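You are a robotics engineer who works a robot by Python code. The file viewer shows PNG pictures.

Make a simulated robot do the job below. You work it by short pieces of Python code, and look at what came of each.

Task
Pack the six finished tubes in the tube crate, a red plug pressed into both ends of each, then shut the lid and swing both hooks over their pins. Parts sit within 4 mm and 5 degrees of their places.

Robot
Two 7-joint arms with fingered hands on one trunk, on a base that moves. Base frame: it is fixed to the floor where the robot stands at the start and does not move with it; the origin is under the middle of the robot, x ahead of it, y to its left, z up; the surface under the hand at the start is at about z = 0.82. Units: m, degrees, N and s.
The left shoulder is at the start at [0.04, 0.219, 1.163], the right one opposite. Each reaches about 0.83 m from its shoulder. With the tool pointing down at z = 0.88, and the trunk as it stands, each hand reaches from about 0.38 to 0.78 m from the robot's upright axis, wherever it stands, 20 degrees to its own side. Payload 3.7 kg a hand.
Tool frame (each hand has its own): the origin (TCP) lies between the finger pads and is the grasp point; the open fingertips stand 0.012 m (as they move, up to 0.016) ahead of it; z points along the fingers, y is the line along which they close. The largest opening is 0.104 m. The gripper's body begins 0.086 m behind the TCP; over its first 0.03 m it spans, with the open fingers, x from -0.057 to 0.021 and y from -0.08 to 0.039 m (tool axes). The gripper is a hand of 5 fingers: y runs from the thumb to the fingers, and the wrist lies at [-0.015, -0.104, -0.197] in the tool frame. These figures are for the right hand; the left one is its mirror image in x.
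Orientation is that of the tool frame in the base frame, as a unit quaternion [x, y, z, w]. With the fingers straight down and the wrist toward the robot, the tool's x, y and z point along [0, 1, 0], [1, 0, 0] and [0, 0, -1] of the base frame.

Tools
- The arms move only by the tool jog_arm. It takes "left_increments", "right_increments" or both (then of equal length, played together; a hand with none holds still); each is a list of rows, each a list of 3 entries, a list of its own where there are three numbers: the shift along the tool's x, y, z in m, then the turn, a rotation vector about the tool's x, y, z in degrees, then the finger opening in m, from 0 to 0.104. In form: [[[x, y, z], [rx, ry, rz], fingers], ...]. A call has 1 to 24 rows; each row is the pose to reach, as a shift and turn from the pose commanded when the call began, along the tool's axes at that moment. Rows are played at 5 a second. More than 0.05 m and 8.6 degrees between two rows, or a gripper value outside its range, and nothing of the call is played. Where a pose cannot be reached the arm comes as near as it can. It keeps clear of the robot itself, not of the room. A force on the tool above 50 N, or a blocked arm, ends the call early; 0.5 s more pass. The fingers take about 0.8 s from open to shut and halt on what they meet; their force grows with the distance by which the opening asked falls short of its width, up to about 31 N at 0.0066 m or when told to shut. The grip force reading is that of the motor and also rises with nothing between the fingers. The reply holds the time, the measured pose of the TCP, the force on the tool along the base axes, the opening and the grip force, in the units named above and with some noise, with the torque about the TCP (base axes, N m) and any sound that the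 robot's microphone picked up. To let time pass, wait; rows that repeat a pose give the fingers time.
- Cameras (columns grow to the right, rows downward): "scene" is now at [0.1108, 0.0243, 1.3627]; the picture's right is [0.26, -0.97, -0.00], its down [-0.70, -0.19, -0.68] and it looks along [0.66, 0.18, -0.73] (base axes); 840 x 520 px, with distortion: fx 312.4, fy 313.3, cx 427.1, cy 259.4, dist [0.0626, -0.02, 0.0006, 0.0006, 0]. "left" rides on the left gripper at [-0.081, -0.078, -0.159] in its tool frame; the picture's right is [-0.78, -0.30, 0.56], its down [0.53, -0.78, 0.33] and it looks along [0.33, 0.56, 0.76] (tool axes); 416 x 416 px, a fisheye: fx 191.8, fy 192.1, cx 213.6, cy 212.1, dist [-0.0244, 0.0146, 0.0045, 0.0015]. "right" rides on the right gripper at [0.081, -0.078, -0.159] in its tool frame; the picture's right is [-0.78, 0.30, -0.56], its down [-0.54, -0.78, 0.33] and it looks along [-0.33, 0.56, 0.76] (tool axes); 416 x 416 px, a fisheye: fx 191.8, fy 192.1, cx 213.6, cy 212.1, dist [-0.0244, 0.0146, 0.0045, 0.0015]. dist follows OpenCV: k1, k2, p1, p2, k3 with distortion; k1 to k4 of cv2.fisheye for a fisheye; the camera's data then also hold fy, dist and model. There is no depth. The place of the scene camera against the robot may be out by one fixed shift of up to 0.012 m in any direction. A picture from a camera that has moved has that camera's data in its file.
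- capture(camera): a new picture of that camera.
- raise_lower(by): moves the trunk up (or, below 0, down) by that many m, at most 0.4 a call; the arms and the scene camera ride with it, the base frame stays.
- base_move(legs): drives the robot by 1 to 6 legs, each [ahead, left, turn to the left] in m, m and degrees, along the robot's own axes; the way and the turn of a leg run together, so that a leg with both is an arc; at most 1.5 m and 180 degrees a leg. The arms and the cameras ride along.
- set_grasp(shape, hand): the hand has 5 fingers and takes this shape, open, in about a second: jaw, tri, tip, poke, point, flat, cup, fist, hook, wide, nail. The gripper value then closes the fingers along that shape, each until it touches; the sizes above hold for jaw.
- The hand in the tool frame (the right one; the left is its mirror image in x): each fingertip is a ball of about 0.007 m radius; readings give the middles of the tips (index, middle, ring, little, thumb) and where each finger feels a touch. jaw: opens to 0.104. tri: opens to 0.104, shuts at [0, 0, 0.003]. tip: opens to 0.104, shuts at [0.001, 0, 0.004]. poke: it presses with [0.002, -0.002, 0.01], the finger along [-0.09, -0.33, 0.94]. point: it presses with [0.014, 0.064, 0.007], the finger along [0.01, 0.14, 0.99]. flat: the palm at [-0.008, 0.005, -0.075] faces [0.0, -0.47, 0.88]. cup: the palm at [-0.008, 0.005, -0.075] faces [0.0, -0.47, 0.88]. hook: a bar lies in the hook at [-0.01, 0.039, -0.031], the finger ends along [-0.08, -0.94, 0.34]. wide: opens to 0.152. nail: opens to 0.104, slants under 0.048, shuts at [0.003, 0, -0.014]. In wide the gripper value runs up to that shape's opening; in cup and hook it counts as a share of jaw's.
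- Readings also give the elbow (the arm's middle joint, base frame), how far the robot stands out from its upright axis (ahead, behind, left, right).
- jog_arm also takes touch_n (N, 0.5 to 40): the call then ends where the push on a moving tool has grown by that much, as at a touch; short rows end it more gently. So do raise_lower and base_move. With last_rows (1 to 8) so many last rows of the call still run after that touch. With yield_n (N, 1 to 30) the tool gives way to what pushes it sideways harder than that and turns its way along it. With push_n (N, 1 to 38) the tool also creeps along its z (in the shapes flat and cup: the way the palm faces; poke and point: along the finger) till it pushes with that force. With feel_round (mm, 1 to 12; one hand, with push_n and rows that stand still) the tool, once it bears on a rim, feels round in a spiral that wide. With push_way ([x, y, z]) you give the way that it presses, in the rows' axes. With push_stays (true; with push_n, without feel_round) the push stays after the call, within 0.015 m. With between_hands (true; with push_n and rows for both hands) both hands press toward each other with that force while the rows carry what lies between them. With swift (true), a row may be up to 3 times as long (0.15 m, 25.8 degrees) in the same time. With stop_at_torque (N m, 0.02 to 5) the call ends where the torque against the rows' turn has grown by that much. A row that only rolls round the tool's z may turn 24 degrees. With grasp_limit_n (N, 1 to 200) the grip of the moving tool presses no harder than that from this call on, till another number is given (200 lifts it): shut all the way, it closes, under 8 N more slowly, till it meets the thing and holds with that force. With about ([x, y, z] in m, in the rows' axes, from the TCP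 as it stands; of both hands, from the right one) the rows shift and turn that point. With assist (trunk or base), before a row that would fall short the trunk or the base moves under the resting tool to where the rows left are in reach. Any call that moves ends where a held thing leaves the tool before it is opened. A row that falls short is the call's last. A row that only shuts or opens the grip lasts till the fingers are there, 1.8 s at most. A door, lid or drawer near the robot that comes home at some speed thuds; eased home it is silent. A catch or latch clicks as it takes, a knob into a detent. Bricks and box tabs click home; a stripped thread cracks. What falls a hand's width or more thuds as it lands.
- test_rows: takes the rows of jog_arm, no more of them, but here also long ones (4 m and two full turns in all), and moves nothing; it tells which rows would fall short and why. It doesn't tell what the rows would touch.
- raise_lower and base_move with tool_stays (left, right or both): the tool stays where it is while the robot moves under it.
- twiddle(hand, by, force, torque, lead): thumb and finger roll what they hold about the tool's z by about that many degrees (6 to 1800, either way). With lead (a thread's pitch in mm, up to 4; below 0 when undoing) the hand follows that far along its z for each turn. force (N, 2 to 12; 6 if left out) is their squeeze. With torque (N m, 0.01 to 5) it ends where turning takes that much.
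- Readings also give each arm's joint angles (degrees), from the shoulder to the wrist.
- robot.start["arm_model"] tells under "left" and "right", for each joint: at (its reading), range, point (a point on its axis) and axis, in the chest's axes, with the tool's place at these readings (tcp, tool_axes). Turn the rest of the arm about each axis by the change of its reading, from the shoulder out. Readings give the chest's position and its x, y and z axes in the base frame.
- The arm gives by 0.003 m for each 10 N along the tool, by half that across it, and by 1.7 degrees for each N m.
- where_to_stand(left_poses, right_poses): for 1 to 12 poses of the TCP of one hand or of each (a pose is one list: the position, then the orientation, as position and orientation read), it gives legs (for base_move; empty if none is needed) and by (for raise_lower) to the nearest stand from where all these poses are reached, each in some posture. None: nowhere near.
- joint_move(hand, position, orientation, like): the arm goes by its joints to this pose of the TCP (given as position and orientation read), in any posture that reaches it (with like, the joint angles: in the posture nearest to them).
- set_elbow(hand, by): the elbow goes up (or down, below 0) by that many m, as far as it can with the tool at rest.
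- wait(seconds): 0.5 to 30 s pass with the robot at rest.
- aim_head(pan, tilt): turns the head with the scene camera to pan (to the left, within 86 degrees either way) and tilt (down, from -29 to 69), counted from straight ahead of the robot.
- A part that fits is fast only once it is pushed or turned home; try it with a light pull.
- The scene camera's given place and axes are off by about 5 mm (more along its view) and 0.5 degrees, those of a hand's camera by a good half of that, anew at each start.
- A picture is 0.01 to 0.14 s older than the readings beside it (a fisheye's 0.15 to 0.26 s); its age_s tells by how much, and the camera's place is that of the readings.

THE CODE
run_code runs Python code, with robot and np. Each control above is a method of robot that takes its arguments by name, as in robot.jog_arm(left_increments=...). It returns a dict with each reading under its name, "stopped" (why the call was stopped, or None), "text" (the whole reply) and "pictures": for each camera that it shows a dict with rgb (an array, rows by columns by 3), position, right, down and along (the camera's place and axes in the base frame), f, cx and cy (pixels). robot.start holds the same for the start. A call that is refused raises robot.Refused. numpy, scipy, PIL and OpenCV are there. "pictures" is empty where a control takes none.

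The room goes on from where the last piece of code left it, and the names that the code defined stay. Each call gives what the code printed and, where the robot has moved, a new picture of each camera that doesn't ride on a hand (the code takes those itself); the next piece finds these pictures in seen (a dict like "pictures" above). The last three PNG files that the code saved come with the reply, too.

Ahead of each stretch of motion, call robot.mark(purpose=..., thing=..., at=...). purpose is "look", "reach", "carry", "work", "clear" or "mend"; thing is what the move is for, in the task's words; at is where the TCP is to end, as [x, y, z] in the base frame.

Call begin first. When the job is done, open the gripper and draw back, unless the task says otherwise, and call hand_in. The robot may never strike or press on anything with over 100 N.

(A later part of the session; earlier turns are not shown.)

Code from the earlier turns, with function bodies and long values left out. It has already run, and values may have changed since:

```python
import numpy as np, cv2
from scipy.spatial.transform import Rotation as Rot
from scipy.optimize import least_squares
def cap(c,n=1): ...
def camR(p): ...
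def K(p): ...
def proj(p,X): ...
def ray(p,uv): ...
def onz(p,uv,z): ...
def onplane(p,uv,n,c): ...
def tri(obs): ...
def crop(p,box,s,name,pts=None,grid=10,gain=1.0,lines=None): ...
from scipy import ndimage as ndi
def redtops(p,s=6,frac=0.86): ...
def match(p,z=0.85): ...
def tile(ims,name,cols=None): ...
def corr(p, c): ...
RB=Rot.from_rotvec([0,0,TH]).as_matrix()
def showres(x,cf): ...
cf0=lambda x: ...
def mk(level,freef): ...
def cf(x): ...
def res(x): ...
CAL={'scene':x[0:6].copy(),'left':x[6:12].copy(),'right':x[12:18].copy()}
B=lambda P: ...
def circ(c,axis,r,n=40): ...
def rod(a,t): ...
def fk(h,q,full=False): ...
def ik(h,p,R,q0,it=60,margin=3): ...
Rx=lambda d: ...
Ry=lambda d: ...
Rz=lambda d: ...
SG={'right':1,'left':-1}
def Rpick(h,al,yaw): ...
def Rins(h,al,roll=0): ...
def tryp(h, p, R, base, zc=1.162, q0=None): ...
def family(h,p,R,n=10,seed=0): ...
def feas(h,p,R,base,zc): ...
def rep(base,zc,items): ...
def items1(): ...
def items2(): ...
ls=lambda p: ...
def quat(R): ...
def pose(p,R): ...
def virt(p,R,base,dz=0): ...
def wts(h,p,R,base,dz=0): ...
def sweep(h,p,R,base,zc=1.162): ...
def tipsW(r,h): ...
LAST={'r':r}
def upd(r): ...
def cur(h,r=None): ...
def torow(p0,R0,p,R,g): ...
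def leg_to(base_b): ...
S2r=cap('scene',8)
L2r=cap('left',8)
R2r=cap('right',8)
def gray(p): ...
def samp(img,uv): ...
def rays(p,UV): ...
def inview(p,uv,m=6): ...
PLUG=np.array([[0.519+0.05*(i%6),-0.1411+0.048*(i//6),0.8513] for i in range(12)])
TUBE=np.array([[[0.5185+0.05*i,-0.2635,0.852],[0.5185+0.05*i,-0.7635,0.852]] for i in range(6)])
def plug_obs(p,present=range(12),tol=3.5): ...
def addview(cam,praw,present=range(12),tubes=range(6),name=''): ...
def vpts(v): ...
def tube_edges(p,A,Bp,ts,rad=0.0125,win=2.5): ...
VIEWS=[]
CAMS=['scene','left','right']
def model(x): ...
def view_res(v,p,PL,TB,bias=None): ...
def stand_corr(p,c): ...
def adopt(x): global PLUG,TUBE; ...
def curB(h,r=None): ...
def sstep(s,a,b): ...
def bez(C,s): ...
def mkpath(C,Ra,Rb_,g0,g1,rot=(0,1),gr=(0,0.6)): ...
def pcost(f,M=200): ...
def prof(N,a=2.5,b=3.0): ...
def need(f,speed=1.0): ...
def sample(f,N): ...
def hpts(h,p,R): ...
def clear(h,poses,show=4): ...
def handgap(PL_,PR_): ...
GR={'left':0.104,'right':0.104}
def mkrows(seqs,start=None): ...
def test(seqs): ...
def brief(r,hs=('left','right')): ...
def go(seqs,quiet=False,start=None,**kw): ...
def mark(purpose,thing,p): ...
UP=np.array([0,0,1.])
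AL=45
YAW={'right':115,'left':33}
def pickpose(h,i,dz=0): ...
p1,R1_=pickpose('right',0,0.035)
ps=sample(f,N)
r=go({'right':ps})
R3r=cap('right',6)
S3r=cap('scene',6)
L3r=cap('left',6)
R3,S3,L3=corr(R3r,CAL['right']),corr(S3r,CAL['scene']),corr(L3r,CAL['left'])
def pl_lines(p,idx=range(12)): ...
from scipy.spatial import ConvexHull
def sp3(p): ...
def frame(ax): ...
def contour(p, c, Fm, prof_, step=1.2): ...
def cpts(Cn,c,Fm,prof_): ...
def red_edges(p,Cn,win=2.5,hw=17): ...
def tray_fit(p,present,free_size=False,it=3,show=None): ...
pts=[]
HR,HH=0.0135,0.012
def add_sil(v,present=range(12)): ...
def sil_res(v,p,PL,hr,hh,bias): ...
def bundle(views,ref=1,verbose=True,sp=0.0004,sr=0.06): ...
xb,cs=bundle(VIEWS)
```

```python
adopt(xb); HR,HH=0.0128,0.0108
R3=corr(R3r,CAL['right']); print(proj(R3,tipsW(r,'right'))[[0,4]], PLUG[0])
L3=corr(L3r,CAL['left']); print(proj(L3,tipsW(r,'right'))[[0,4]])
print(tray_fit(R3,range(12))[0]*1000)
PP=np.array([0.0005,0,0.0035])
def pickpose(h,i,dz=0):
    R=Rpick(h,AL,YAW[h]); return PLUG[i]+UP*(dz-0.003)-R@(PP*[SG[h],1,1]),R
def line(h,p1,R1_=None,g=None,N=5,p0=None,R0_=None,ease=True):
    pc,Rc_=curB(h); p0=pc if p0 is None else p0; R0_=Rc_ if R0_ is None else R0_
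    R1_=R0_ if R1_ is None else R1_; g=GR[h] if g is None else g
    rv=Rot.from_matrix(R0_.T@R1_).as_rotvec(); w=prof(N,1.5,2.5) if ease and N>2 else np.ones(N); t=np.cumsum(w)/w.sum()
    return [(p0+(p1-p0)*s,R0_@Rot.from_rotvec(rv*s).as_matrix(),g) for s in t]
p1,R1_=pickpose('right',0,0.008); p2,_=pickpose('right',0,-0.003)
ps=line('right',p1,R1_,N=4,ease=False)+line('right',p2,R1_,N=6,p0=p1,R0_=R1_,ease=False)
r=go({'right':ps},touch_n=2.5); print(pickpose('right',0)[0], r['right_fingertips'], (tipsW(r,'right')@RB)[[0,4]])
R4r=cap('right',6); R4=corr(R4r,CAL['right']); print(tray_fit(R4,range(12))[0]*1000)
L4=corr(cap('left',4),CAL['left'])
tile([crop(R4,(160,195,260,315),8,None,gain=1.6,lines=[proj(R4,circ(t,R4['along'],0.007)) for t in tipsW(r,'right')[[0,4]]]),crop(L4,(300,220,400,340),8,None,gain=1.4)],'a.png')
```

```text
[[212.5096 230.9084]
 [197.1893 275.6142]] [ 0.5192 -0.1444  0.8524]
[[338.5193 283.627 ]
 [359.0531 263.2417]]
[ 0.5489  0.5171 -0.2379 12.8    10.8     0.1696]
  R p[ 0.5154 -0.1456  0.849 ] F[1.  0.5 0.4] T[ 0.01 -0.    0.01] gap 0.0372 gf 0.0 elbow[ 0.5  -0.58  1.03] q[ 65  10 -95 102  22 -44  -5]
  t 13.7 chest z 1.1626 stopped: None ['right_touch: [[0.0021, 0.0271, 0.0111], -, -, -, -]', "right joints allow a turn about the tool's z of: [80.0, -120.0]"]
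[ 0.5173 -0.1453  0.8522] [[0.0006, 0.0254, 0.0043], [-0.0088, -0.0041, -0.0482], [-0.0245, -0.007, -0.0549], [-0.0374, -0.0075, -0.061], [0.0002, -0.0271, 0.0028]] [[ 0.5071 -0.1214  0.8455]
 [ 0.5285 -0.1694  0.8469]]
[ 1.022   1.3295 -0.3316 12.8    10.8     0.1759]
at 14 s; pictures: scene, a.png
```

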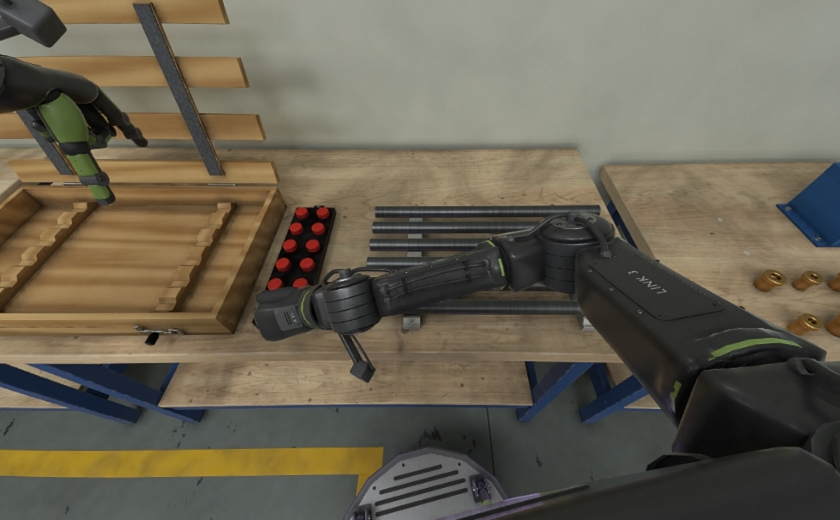

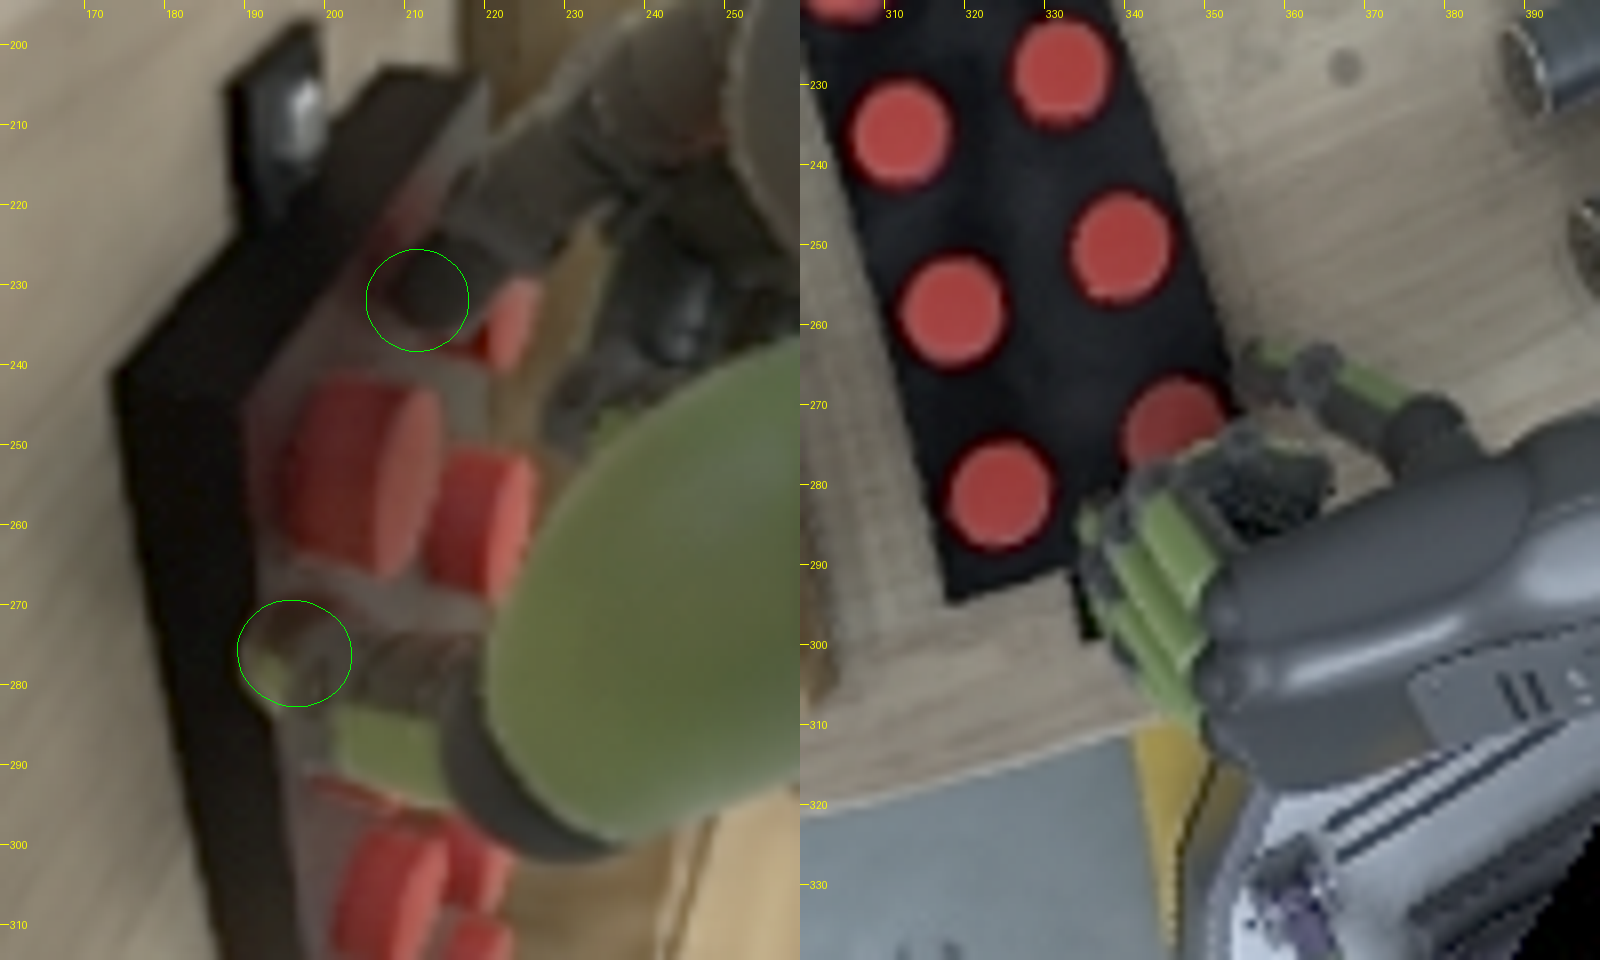

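```python
p1=np.array([0.5178,-0.1447,0.8497]); R1_=pickpose('right',0)[1]
ps=[(p1,R1_,0.033),(p1,R1_,0.026),(p1,R1_,0.012),(p1,R1_,0.012)]
r=go({'right':ps}); print(r['right_fingertips'], (tipsW(r,'right')@RB)[[0,4]],np.degrees(Rot.from_matrix(curB('right')[1]@R1_.T).as_rotvec()))
R5r=cap('right',6); R5=corr(R5r,CAL['right']); print(tray_fit(R5,range(1,12))[0]*1000)
L5=corr(cap('left',4),CAL['left'])
tile([crop(R5,(160,195,260,315),8,None,gain=1.6,lines=[proj(R5,circ(t,R5['along'],0.007)) for t in tipsW(r,'right')[[0,4]]]),crop(L5,(300,220,400,340),8,None,gain=1.4)],'a.png')
```

```text
R p[ 0.5171 -0.1435  0.8481] F[-0.7 -0.5  1. ] T[-0.04 -0.01  0.06] gap 0.0243 gf 14.4 elbow[ 0.5  -0.58  1.03] q[ 66  10 -95 101  24 -43  -6]
  t 15.1 chest z 1.1626 stopped: None ['left_mean force: [-0.11, 0.02, 0.03]', 'right_mean force: [0.03, -0.78, 0.89]', 'right_touch: [[0.0018, 0.0119, 0.003], -, -, -, [0.0004, -0.0131, 0.0038]]', "right joints allow a turn about the tool's z of: [80.0, -120.0]"]
[[0.0012, 0.016, 0.0029], [-0.0092, -0.0043, -0.0578], [-0.0233, -0.0058, -0.0636], [-0.0361, -0.0069, -0.0697], [-0.0006, -0.0178, 0.0017]] [[ 0.5114 -0.1285  0.8452]
 [ 0.5261 -0.159   0.8473]] [-0.0758  0.4089  0.16  ]
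[ 0.8464 -0.4087 -1.1594 12.8    10.8     0.2114]
at 15 s; pictures: scene, a.png
```

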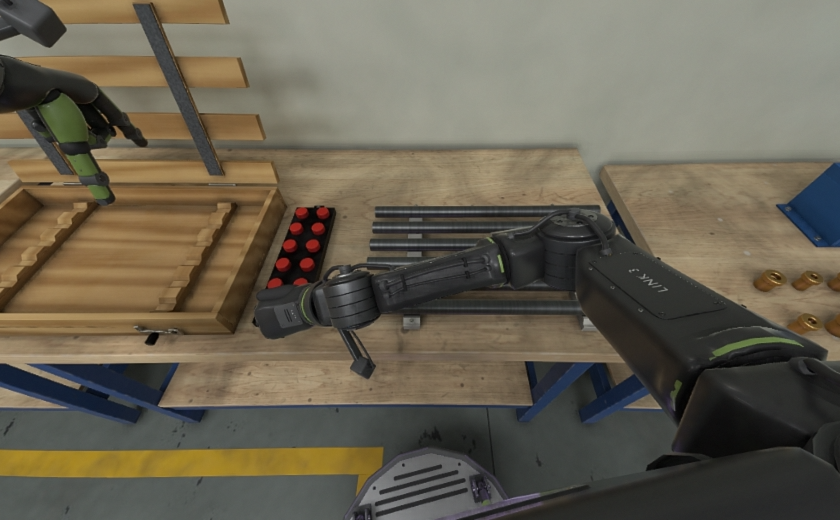

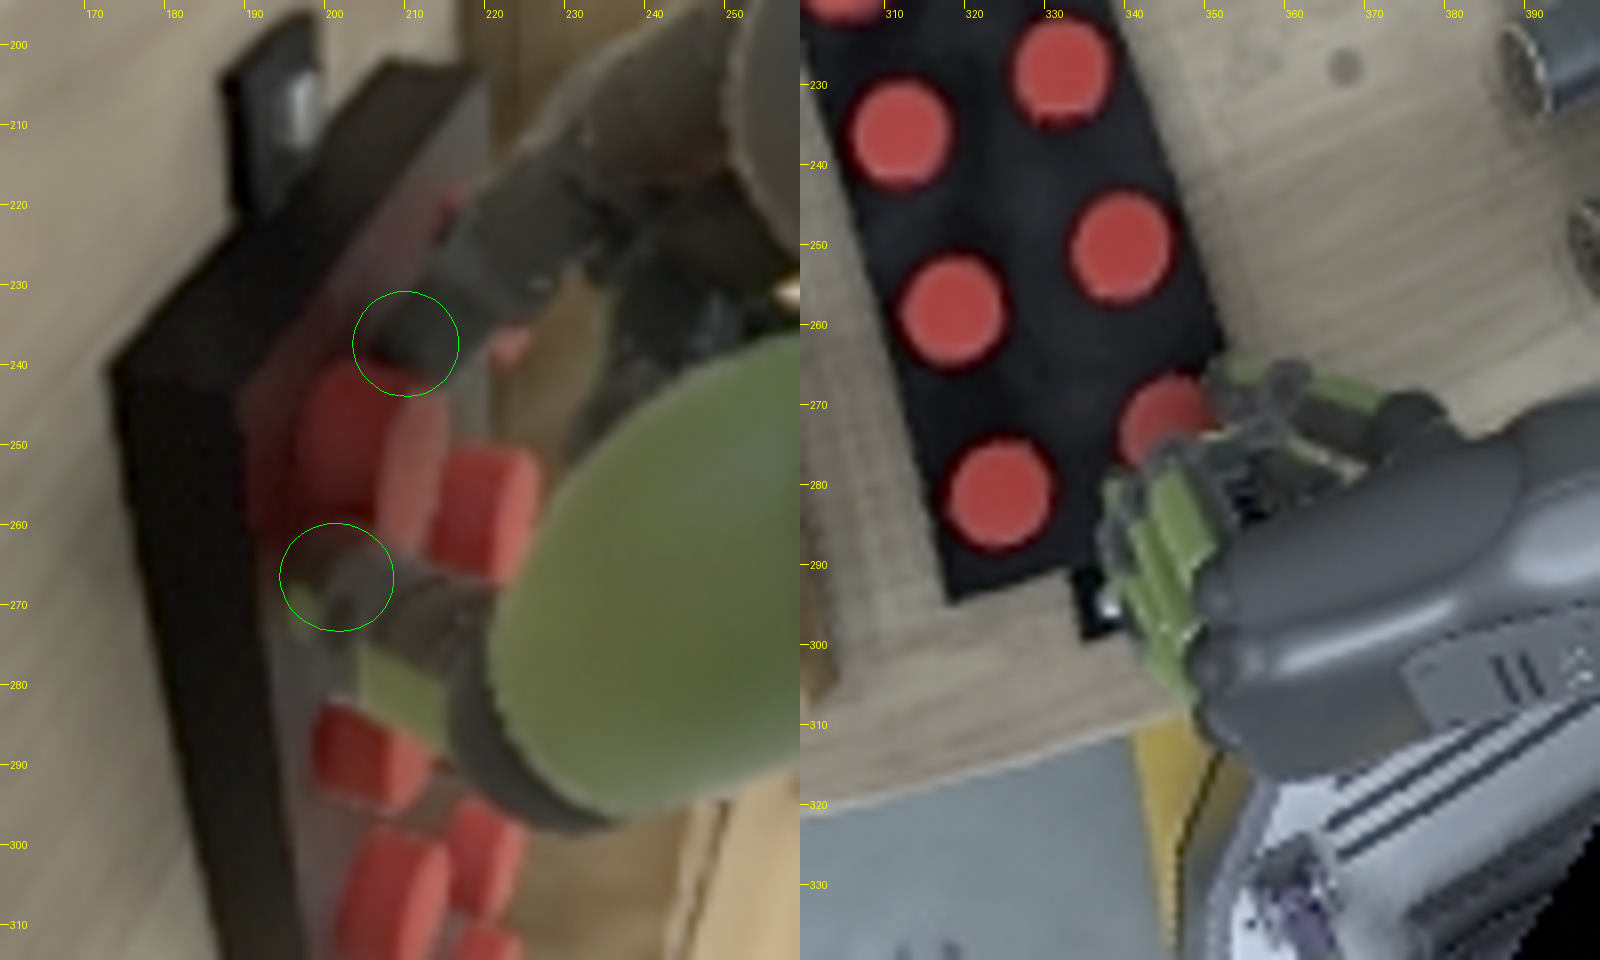

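```python
def insR(h): return Rins(h,AL)
mark('carry','red plug',TUBE[0,1]+[0,-0.03,0])
p0,R0_=curB('right')
ps=[(p0+UP*d,R0_,0.012) for d in (0.003,0.009,0.018,0.028,0.036)]
r=go({'right':ps}); print(r['right_fingertips'])
R6r=cap('right',8); R6=corr(R6r,CAL['right'])
L6=corr(cap('left',4),CAL['left'])
tile([crop(R6,(160,205,240,295),12,None,gain=1.8),crop(L6,(310,230,390,320),12,None,gain=1.4)],'a.png')
```

```text
R p[ 0.5177 -0.143   0.885 ] F[ 0.1 -0.2  0.1] T[ 0.02 -0.02 -0.02] gap 0.0247 gf 14.0 elbow[ 0.51 -0.58  1.05] q[ 70  11 -93 104  28 -46  -7]
  t 16.4 chest z 1.1626 stopped: None ['right_touch: [[0.0003, 0.0113, 0.0023], -, -, -, [0.0001, -0.0119, 0.0024]]', "right joints allow a turn about the tool's z of: [90.0, -120.0]"]
[[0.0012, 0.016, 0.0029], [-0.0095, -0.0016, -0.0596], [-0.0251, -0.0052, -0.0649], [-0.037, -0.0061, -0.0697], [-0.0006, -0.0178, 0.0017]]
at 16 s; pictures: scene, a.png
```

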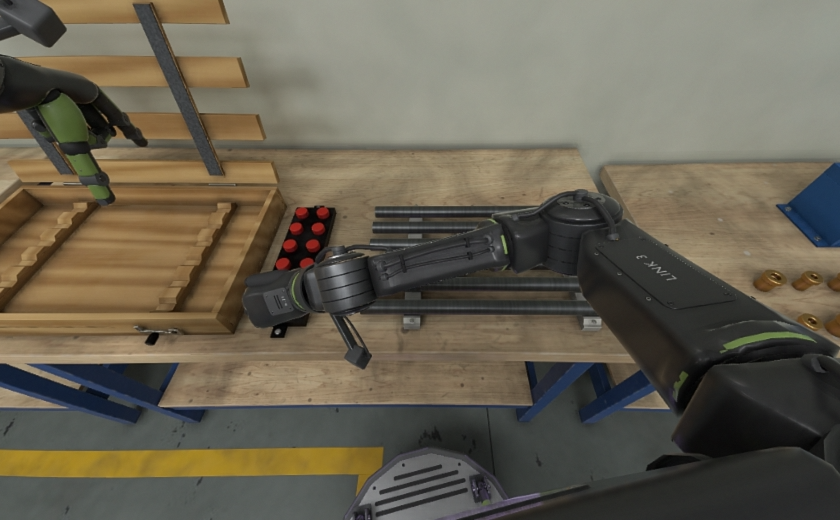

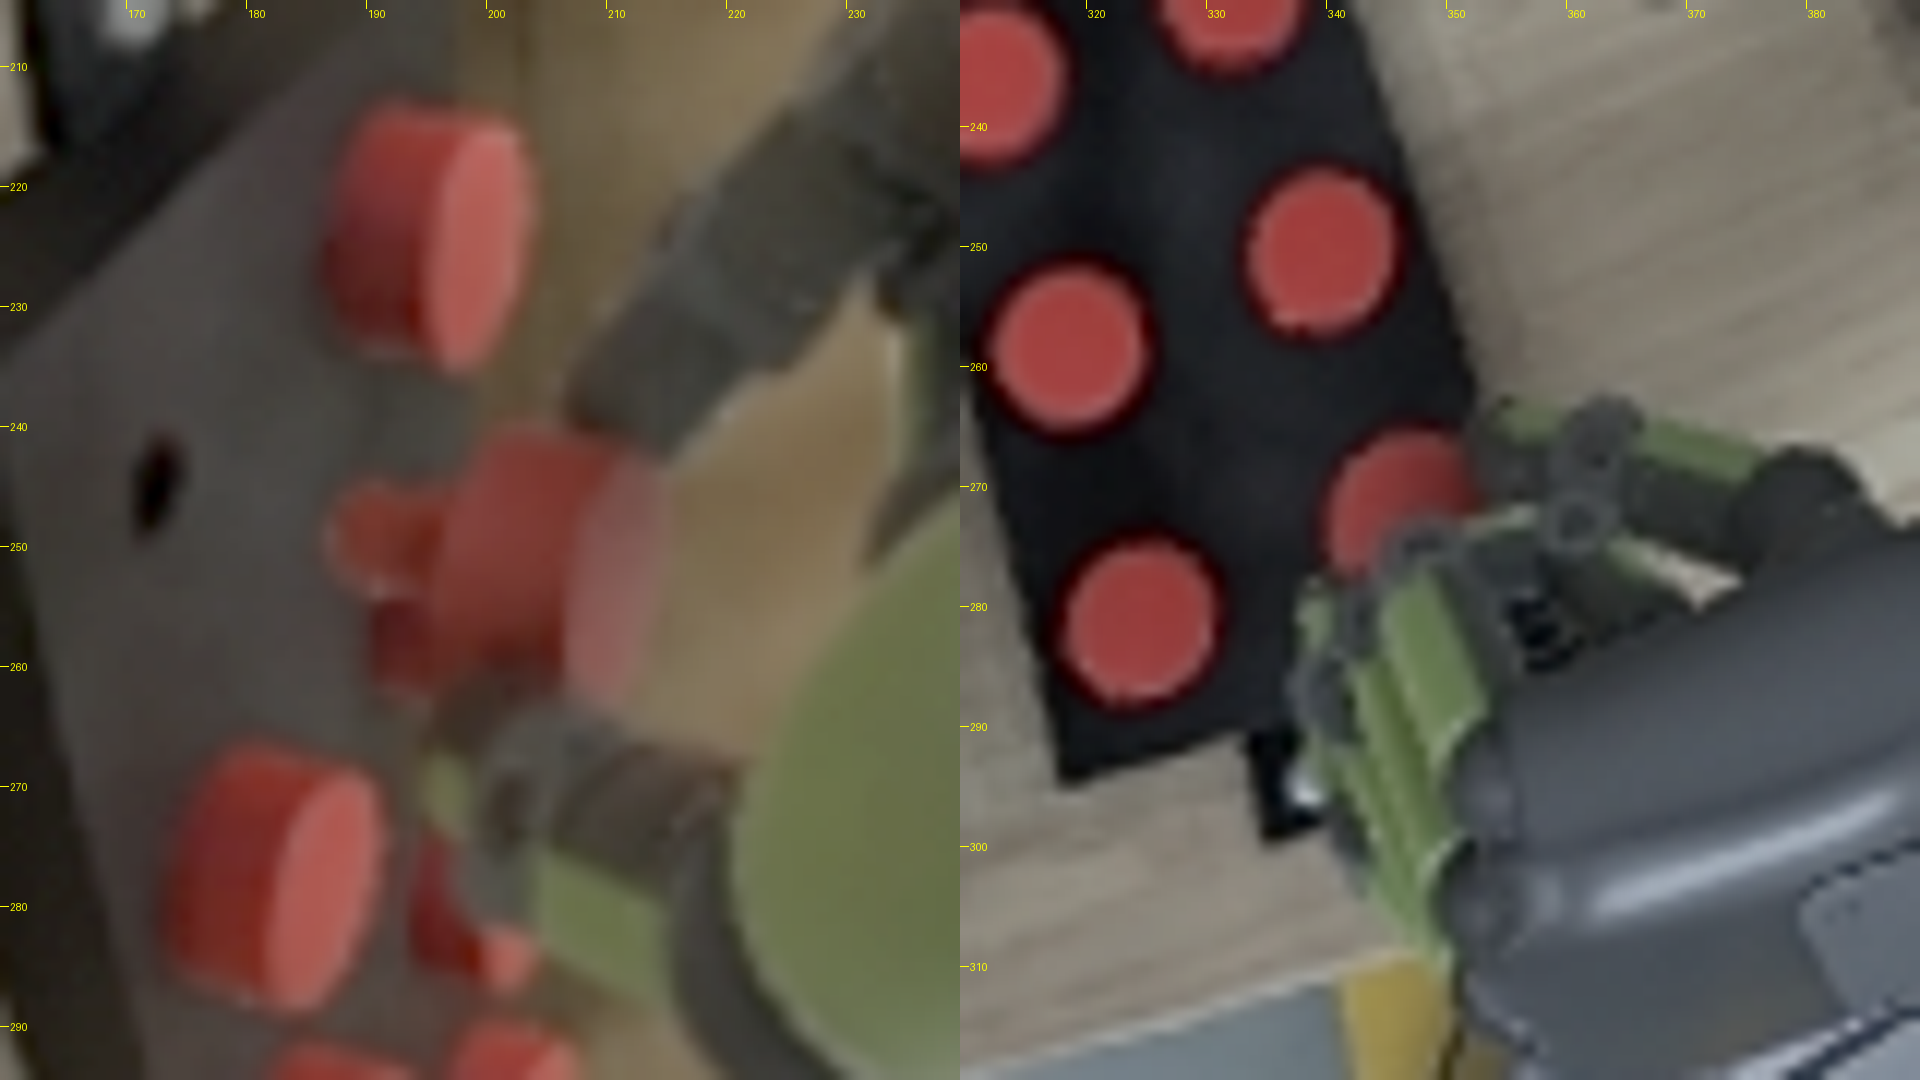

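```python
def pad(ps,N,lead=0,h=None):
    if lead: 
        p0,R0_=curB(h); ps=[(p0,R0_,GR[h])]*lead+ps
    return ps+[ps[-1]]*(N-len(ps))
p0,R0_=curB('right'); p1=TUBE[0,1]+[0,-0.038,0.002]; R1_=insR('right')
fR=mkpath([p0,p0+[0.03,-0.02,0.12],np.array([0.70,-0.47,1.0]),p1+[0.04,-0.03,0.13],p1],R0_,R1_,0.012,0.012,rot=(0.03,0.95))
p0,R0_=curB('left'); p1L,R1L=pickpose('left',6,0.03)
fL=mkpath([p0,p0+[0,0,-0.03],p1L+[0,0.0,0.09],p1L],R0_,R1L,0.104,0.038,rot=(0,0.9),gr=(0.1,0.7))
print(need(fR),need(fL,0.8))
N=need(fR); psR=sample(fR,N); psL=pad(sample(fL,N-8),N,8,'left')
print(clear('right',psR),clear('left',psL),handgap(psL,psR)); print(test({'right':psR,'left':psL}))
q=np.array(LAST['r']['right_joint angles'])
def simik(h,ps,q=None):
    r=LAST['r']; q=np.array(r[h+'_joint angles']) if q is None else q
    C=np.array(r['chest axes']).T; c=np.array(r['chest position']); out=[]
    for p,R,g in ps:
        q,e,ea,P=ik(h,C.T@(B(p)-c),C.T@RB@R,q,it=20); out.append(np.r_[q,e*1000,RB.T@(C@P[3]+c)])
    return np.array(out)
print(simik('right',psR)[::3].round(2)); print(simik('left',psL)[::4].round(2))
```

```text
20 13
[(('thumb', 'table'), (17.5, 19)), (('index', 'table'), (18.5, 19)), (('thumb', 'tubes'), (25.7, 19)), (('index', 'tubes'), (26.3, 19))] [(('thumb', 'tray'), (17.2, 19)), (('index', 'tray'), (18.2, 19)), (('thumb', 'crateR'), (37.1, 18)), (('thumb', 'crateF'), (38.0, 18))] 0.16047981326442792
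every row is in reach
[[  70.45   11.25  -91.85  104.86   30.61  -46.57   -8.07    0.      0.51   -0.58    1.06]
 [  69.08   27.59  -79.2   115.98   39.7   -48.35    0.44    0.      0.51   -0.67    1.06]
 [  63.09   51.59  -68.39  124.89   51.9   -41.31    9.23    0.      0.45   -0.79    1.07]
 [  56.48   78.24  -64.08  126.06   77.45  -25.58    5.98    0.      0.35   -0.89    1.13]
 [  57.07   99.27  -74.75  118.55  139.83  -20.05  -37.71    0.      0.26   -0.92    1.19]
 [  80.24  109.47 -103.56  104.97  154.39  -34.74  -40.72    0.      0.2    -0.92    1.17]
 [ 101.86  115.6  -128.5    95.18  149.3   -41.22  -34.1     0.      0.16   -0.91    1.13]]
[[  74.15   50.63  -39.99  103.08   61.04 -100.41   35.54    0.      0.27    0.1     1.12]
 [  83.19   55.72  -53.72  103.07   67.23  -93.22   39.04    0.      0.26    0.11    1.15]
 [  89.15   58.18  -63.05  104.1    69.64  -88.39   39.63    0.      0.25    0.12    1.17]
 [  86.12   61.91  -73.72  122.45   55.2   -80.22   33.88    0.      0.23    0.12    1.16]
 [  73.61   59.89  -87.21  136.84   22.69  -77.82   29.63    0.      0.23    0.12    1.11]]
at 16 s; pictures: scene
```

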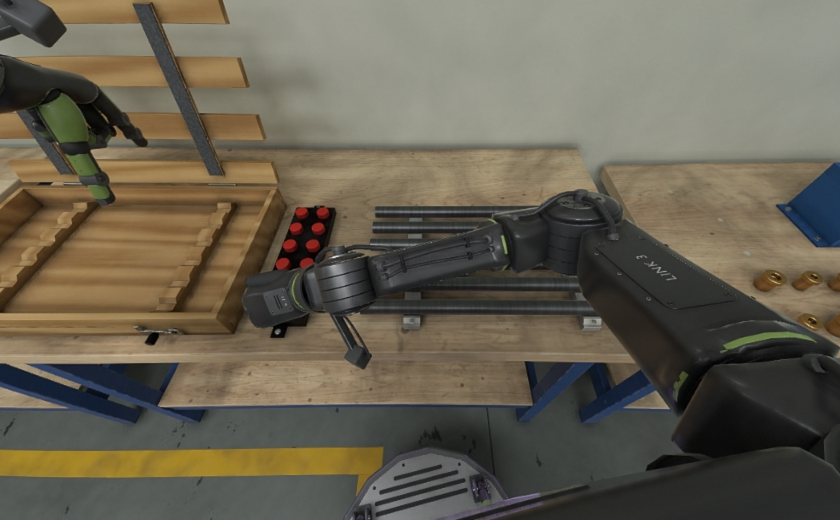

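```python
mark('carry','red plug',p1)
r=go({'right':psR,'left':psL}); print(p1,p1L)
R7r=cap('right',8); L7r=cap('left',8); S7r=cap('scene',8)
R7,L7,S7=corr(R7r,CAL['right']),corr(L7r,CAL['left']),corr(S7r,CAL['scene'])
def tube_lines(p,idx=range(6),ends=(0,1)):
    return [proj(p,B(circ(TUBE[i,e],[0,1,0],0.0125))) for i in idx for e in ends]
tile([crop(R7,(0,0,416,416),2,None,grid=40,lines=tube_lines(R7,ends=[1])),crop(L7,(0,0,416,416),2,None,grid=40,lines=pl_lines(L7))],'a.png')
tile([crop(R7,(140,200,240,300),9,None,gain=1.5),crop(S7,(620,260,720,360),9,None,gain=1.3)],'b.png')
```

```text
R p[ 0.5213 -0.8027  0.8529] F[-0.6  0.2  0. ] T[-0.   -0.01  0.02] gap 0.021 gf 13.3 elbow[ 0.16 -0.91  1.12] q[ 104  116 -131   95  149  -41  -35]
  L p[ 0.5166 -0.0997  0.8843] F[ 0.6 -0.1  0.1] T[ 0.02 -0.    0.  ] gap 0.0366 gf 0.0 elbow[0.2  0.1  1.02] q[ 41  55 -66 135   5 -77  16]
  t 21.6 chest z 1.1622 stopped: None ['right_touch: [[-0.0003, 0.0104, 0.0046], -, -, -, [-0.0003, -0.0119, 0.0039]]', "left joints allow a turn about the tool's z of: [250.0, -140.0]", "right joints allow a turn about the tool's z of: [200.0, -30.0]"]
[ 0.5212 -0.8029  0.853 ] [ 0.5178 -0.0981  0.8822]
at 22 s; pictures: scene, a.png, b.png
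```

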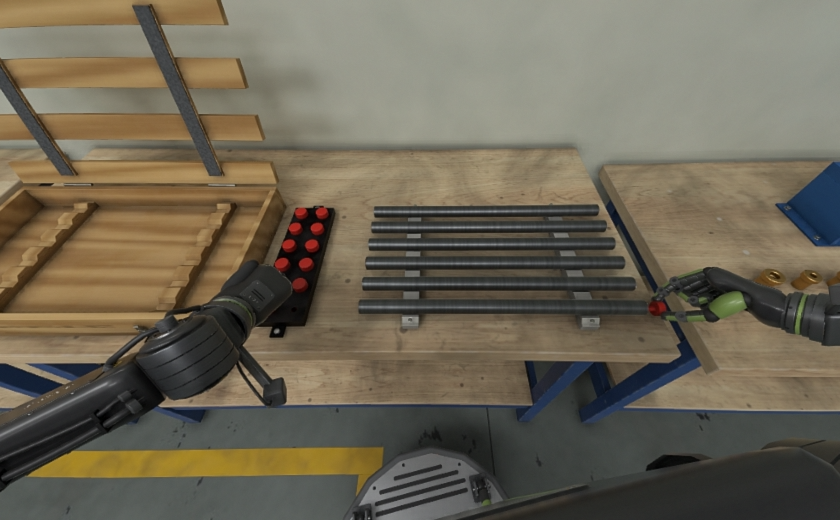

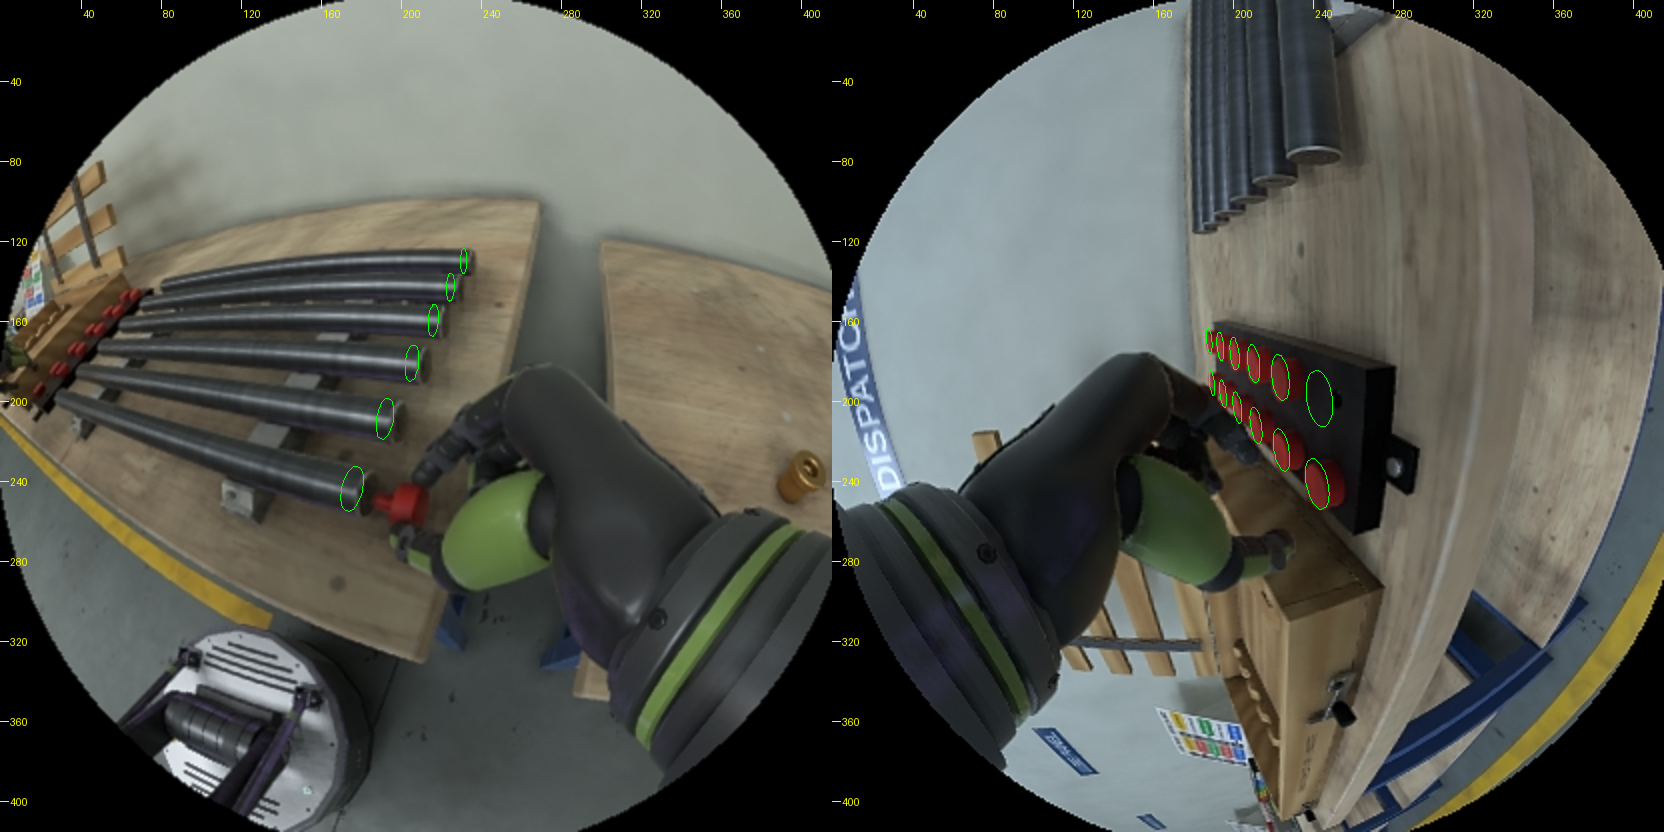

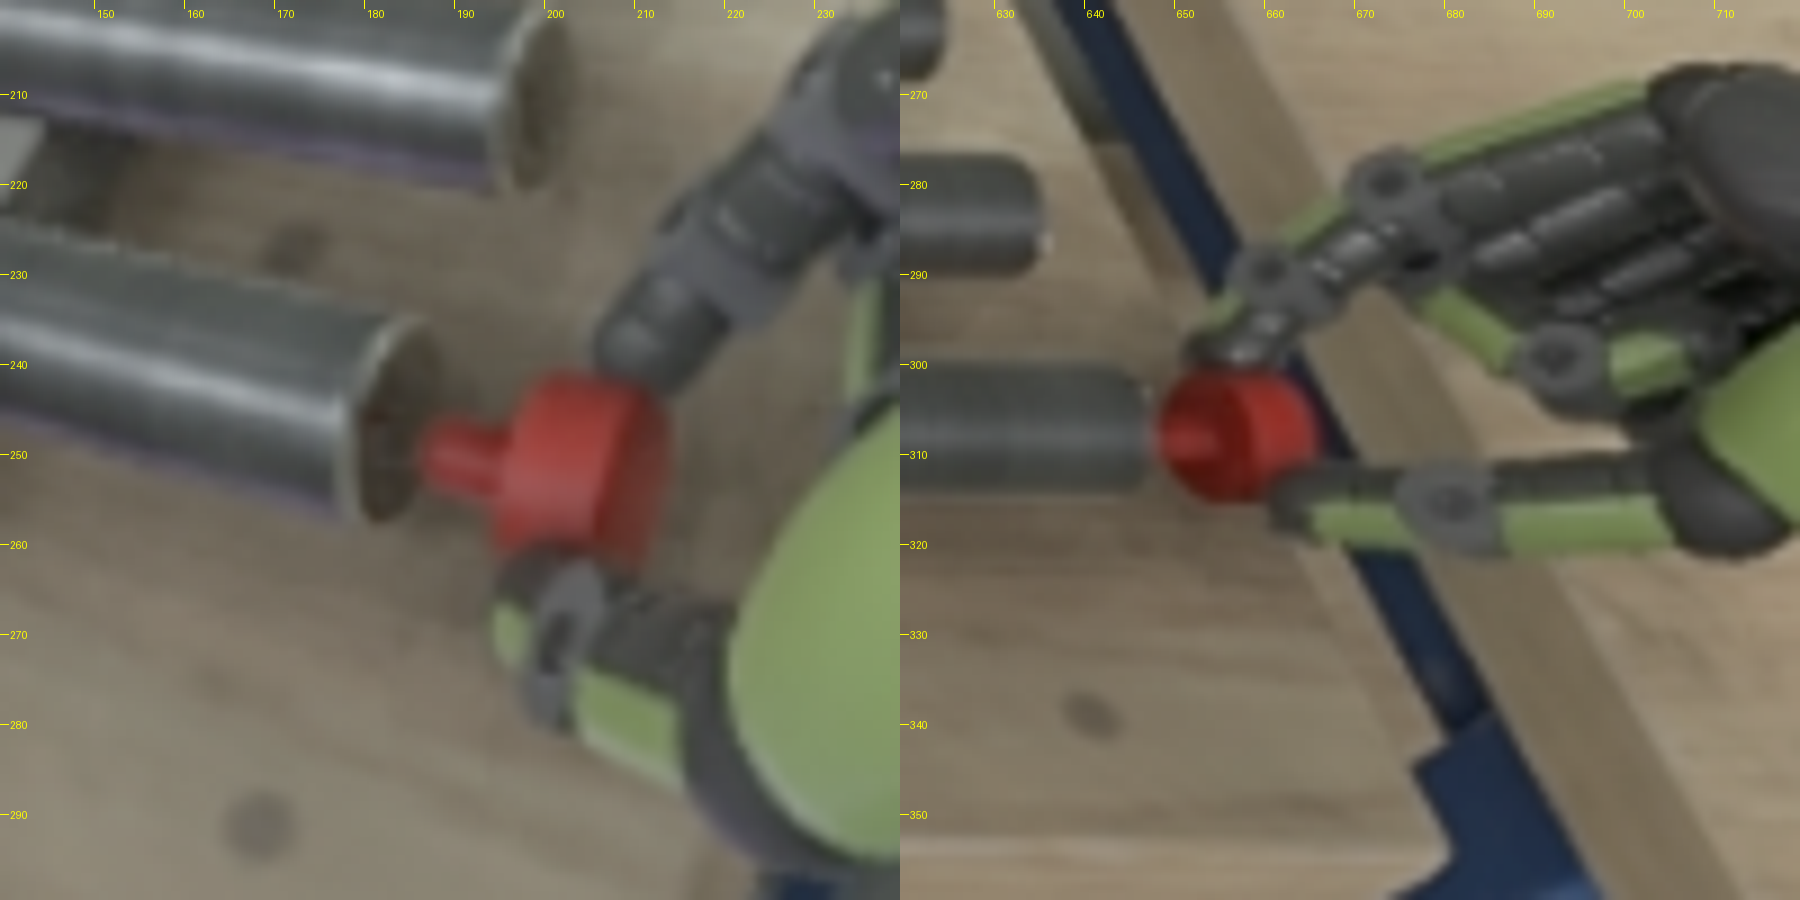

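```python
PRESENT=set(range(1,12))
v=addview('right',R7r,present=[],name='R7'); v['stand']=1
v=addview('left',L7r,present=[],name='L7'); v['stand']=1; add_sil(v,sorted(PRESENT))
v=addview('scene',S7r,present=[3,4,5,10,11],name='S7'); v['stand']=1
v=addview('right',R4r,present=[],tubes=[],name='R4'); v['stand']=1; add_sil(v)
v=addview('right',R6r,present=[],tubes=[],name='R6'); v['stand']=1; add_sil(v,[1,2,3,4,5,6])
xb,cs=bundle(VIEWS,sp=0.0006,sr=0.12)
tile([crop(R7,(40,110,250,280),5,None,pts=vpts(VIEWS[-5]),grid=20),crop(L7,(160,0,300,280),4,None,pts=vpts(VIEWS[-4])+[q for o in VIEWS[-4]['sil'] for q in o[2]],grid=20)],'a.png') if 0 else None
crop(R7,(40,110,250,280),6,'a.png',pts=vpts(VIEWS[-5]),grid=20)
crop(L7,(160,0,300,280),6,'b.png',pts=vpts(VIEWS[-4])+[q for o in VIEWS[-4]['sil'] for q in o[2]],grid=20,gain=1.3)
```

```text
R7 0 {0: 18, 1: 15, 2: 13, 3: 2}
L7 0 {}
S7 5 {0: 26, 1: 27, 2: 27, 3: 27, 4: 27, 5: 28}
R4 0 {}
R6 0 {}
cost 389.5898614127351 2840 
model [ 0.644  -0.1192  0.8528  0.0049  0.6456  0.8513  0.0035] 
sd [0.0007 0.0006 0.0009 0.0015 0.0005 0.0009 0.0015] 
head r,h,bias [12.3956 10.7142  0.2043  0.1156  0.1516]
scene [ 3.7998  1.826  -0.2652] [ 0.26   -0.6585  0.1466]
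left [2.5908 1.3034 0.7613] [-0.0693  0.0559 -0.0224]
right [ 3.178  -3.4193  1.8444] [ 0.2131 -0.0596 -0.431 ]
stands [-0.0016 -0.0002 -0.0004]
S0 [-0.02  0.03 -0.26] [ 0.02 -0.02 -0.02] rms [0.52, 0.44]
L0 [-0.25 -0.06 -0.16] [ 0.06 -0.01  0.  ] rms [1.29, 0.51]
R0 [ 0.42 -0.16 -0.41] [0.08 0.12 0.04] rms [0.96, 0.55]
S2 [0.13 0.11 0.06] [ 0.01 -0.02 -0.  ] rms [0.53, 0.4]
L2 [0.14 0.47 0.3 ] [-0.13 -0.   -0.  ] rms [1.3, 0.45]
R2 [ 0.48  0.41 -0.08] [-0.06 -0.05  0.06] rms [0.87, 0.74]
R3 [0.44 0.31 0.75] [-0.13  0.12 -0.1 ] rms [None, 0.56]
R7 [-0.07 -0.44 -0.44] [ 0.12 -0.02 -0.09] rms [0.56, None]
L7 [ 0.35 -0.29 -0.08] [ 0.05  0.03 -0.01] rms [None, 0.53]
S7 [-0.05 -0.12  0.19] [-0.01 -0.01  0.03] rms [0.43, None]
R4 [ 0.95  0.24 -0.21] [-0.1   0.05 -0.03] rms [None, 0.6]
R6 [-1.93 -0.67  0.56] [ 0.13 -0.23  0.01] rms [None, 0.55]
at 22 s; pictures: a.png, b.png
```

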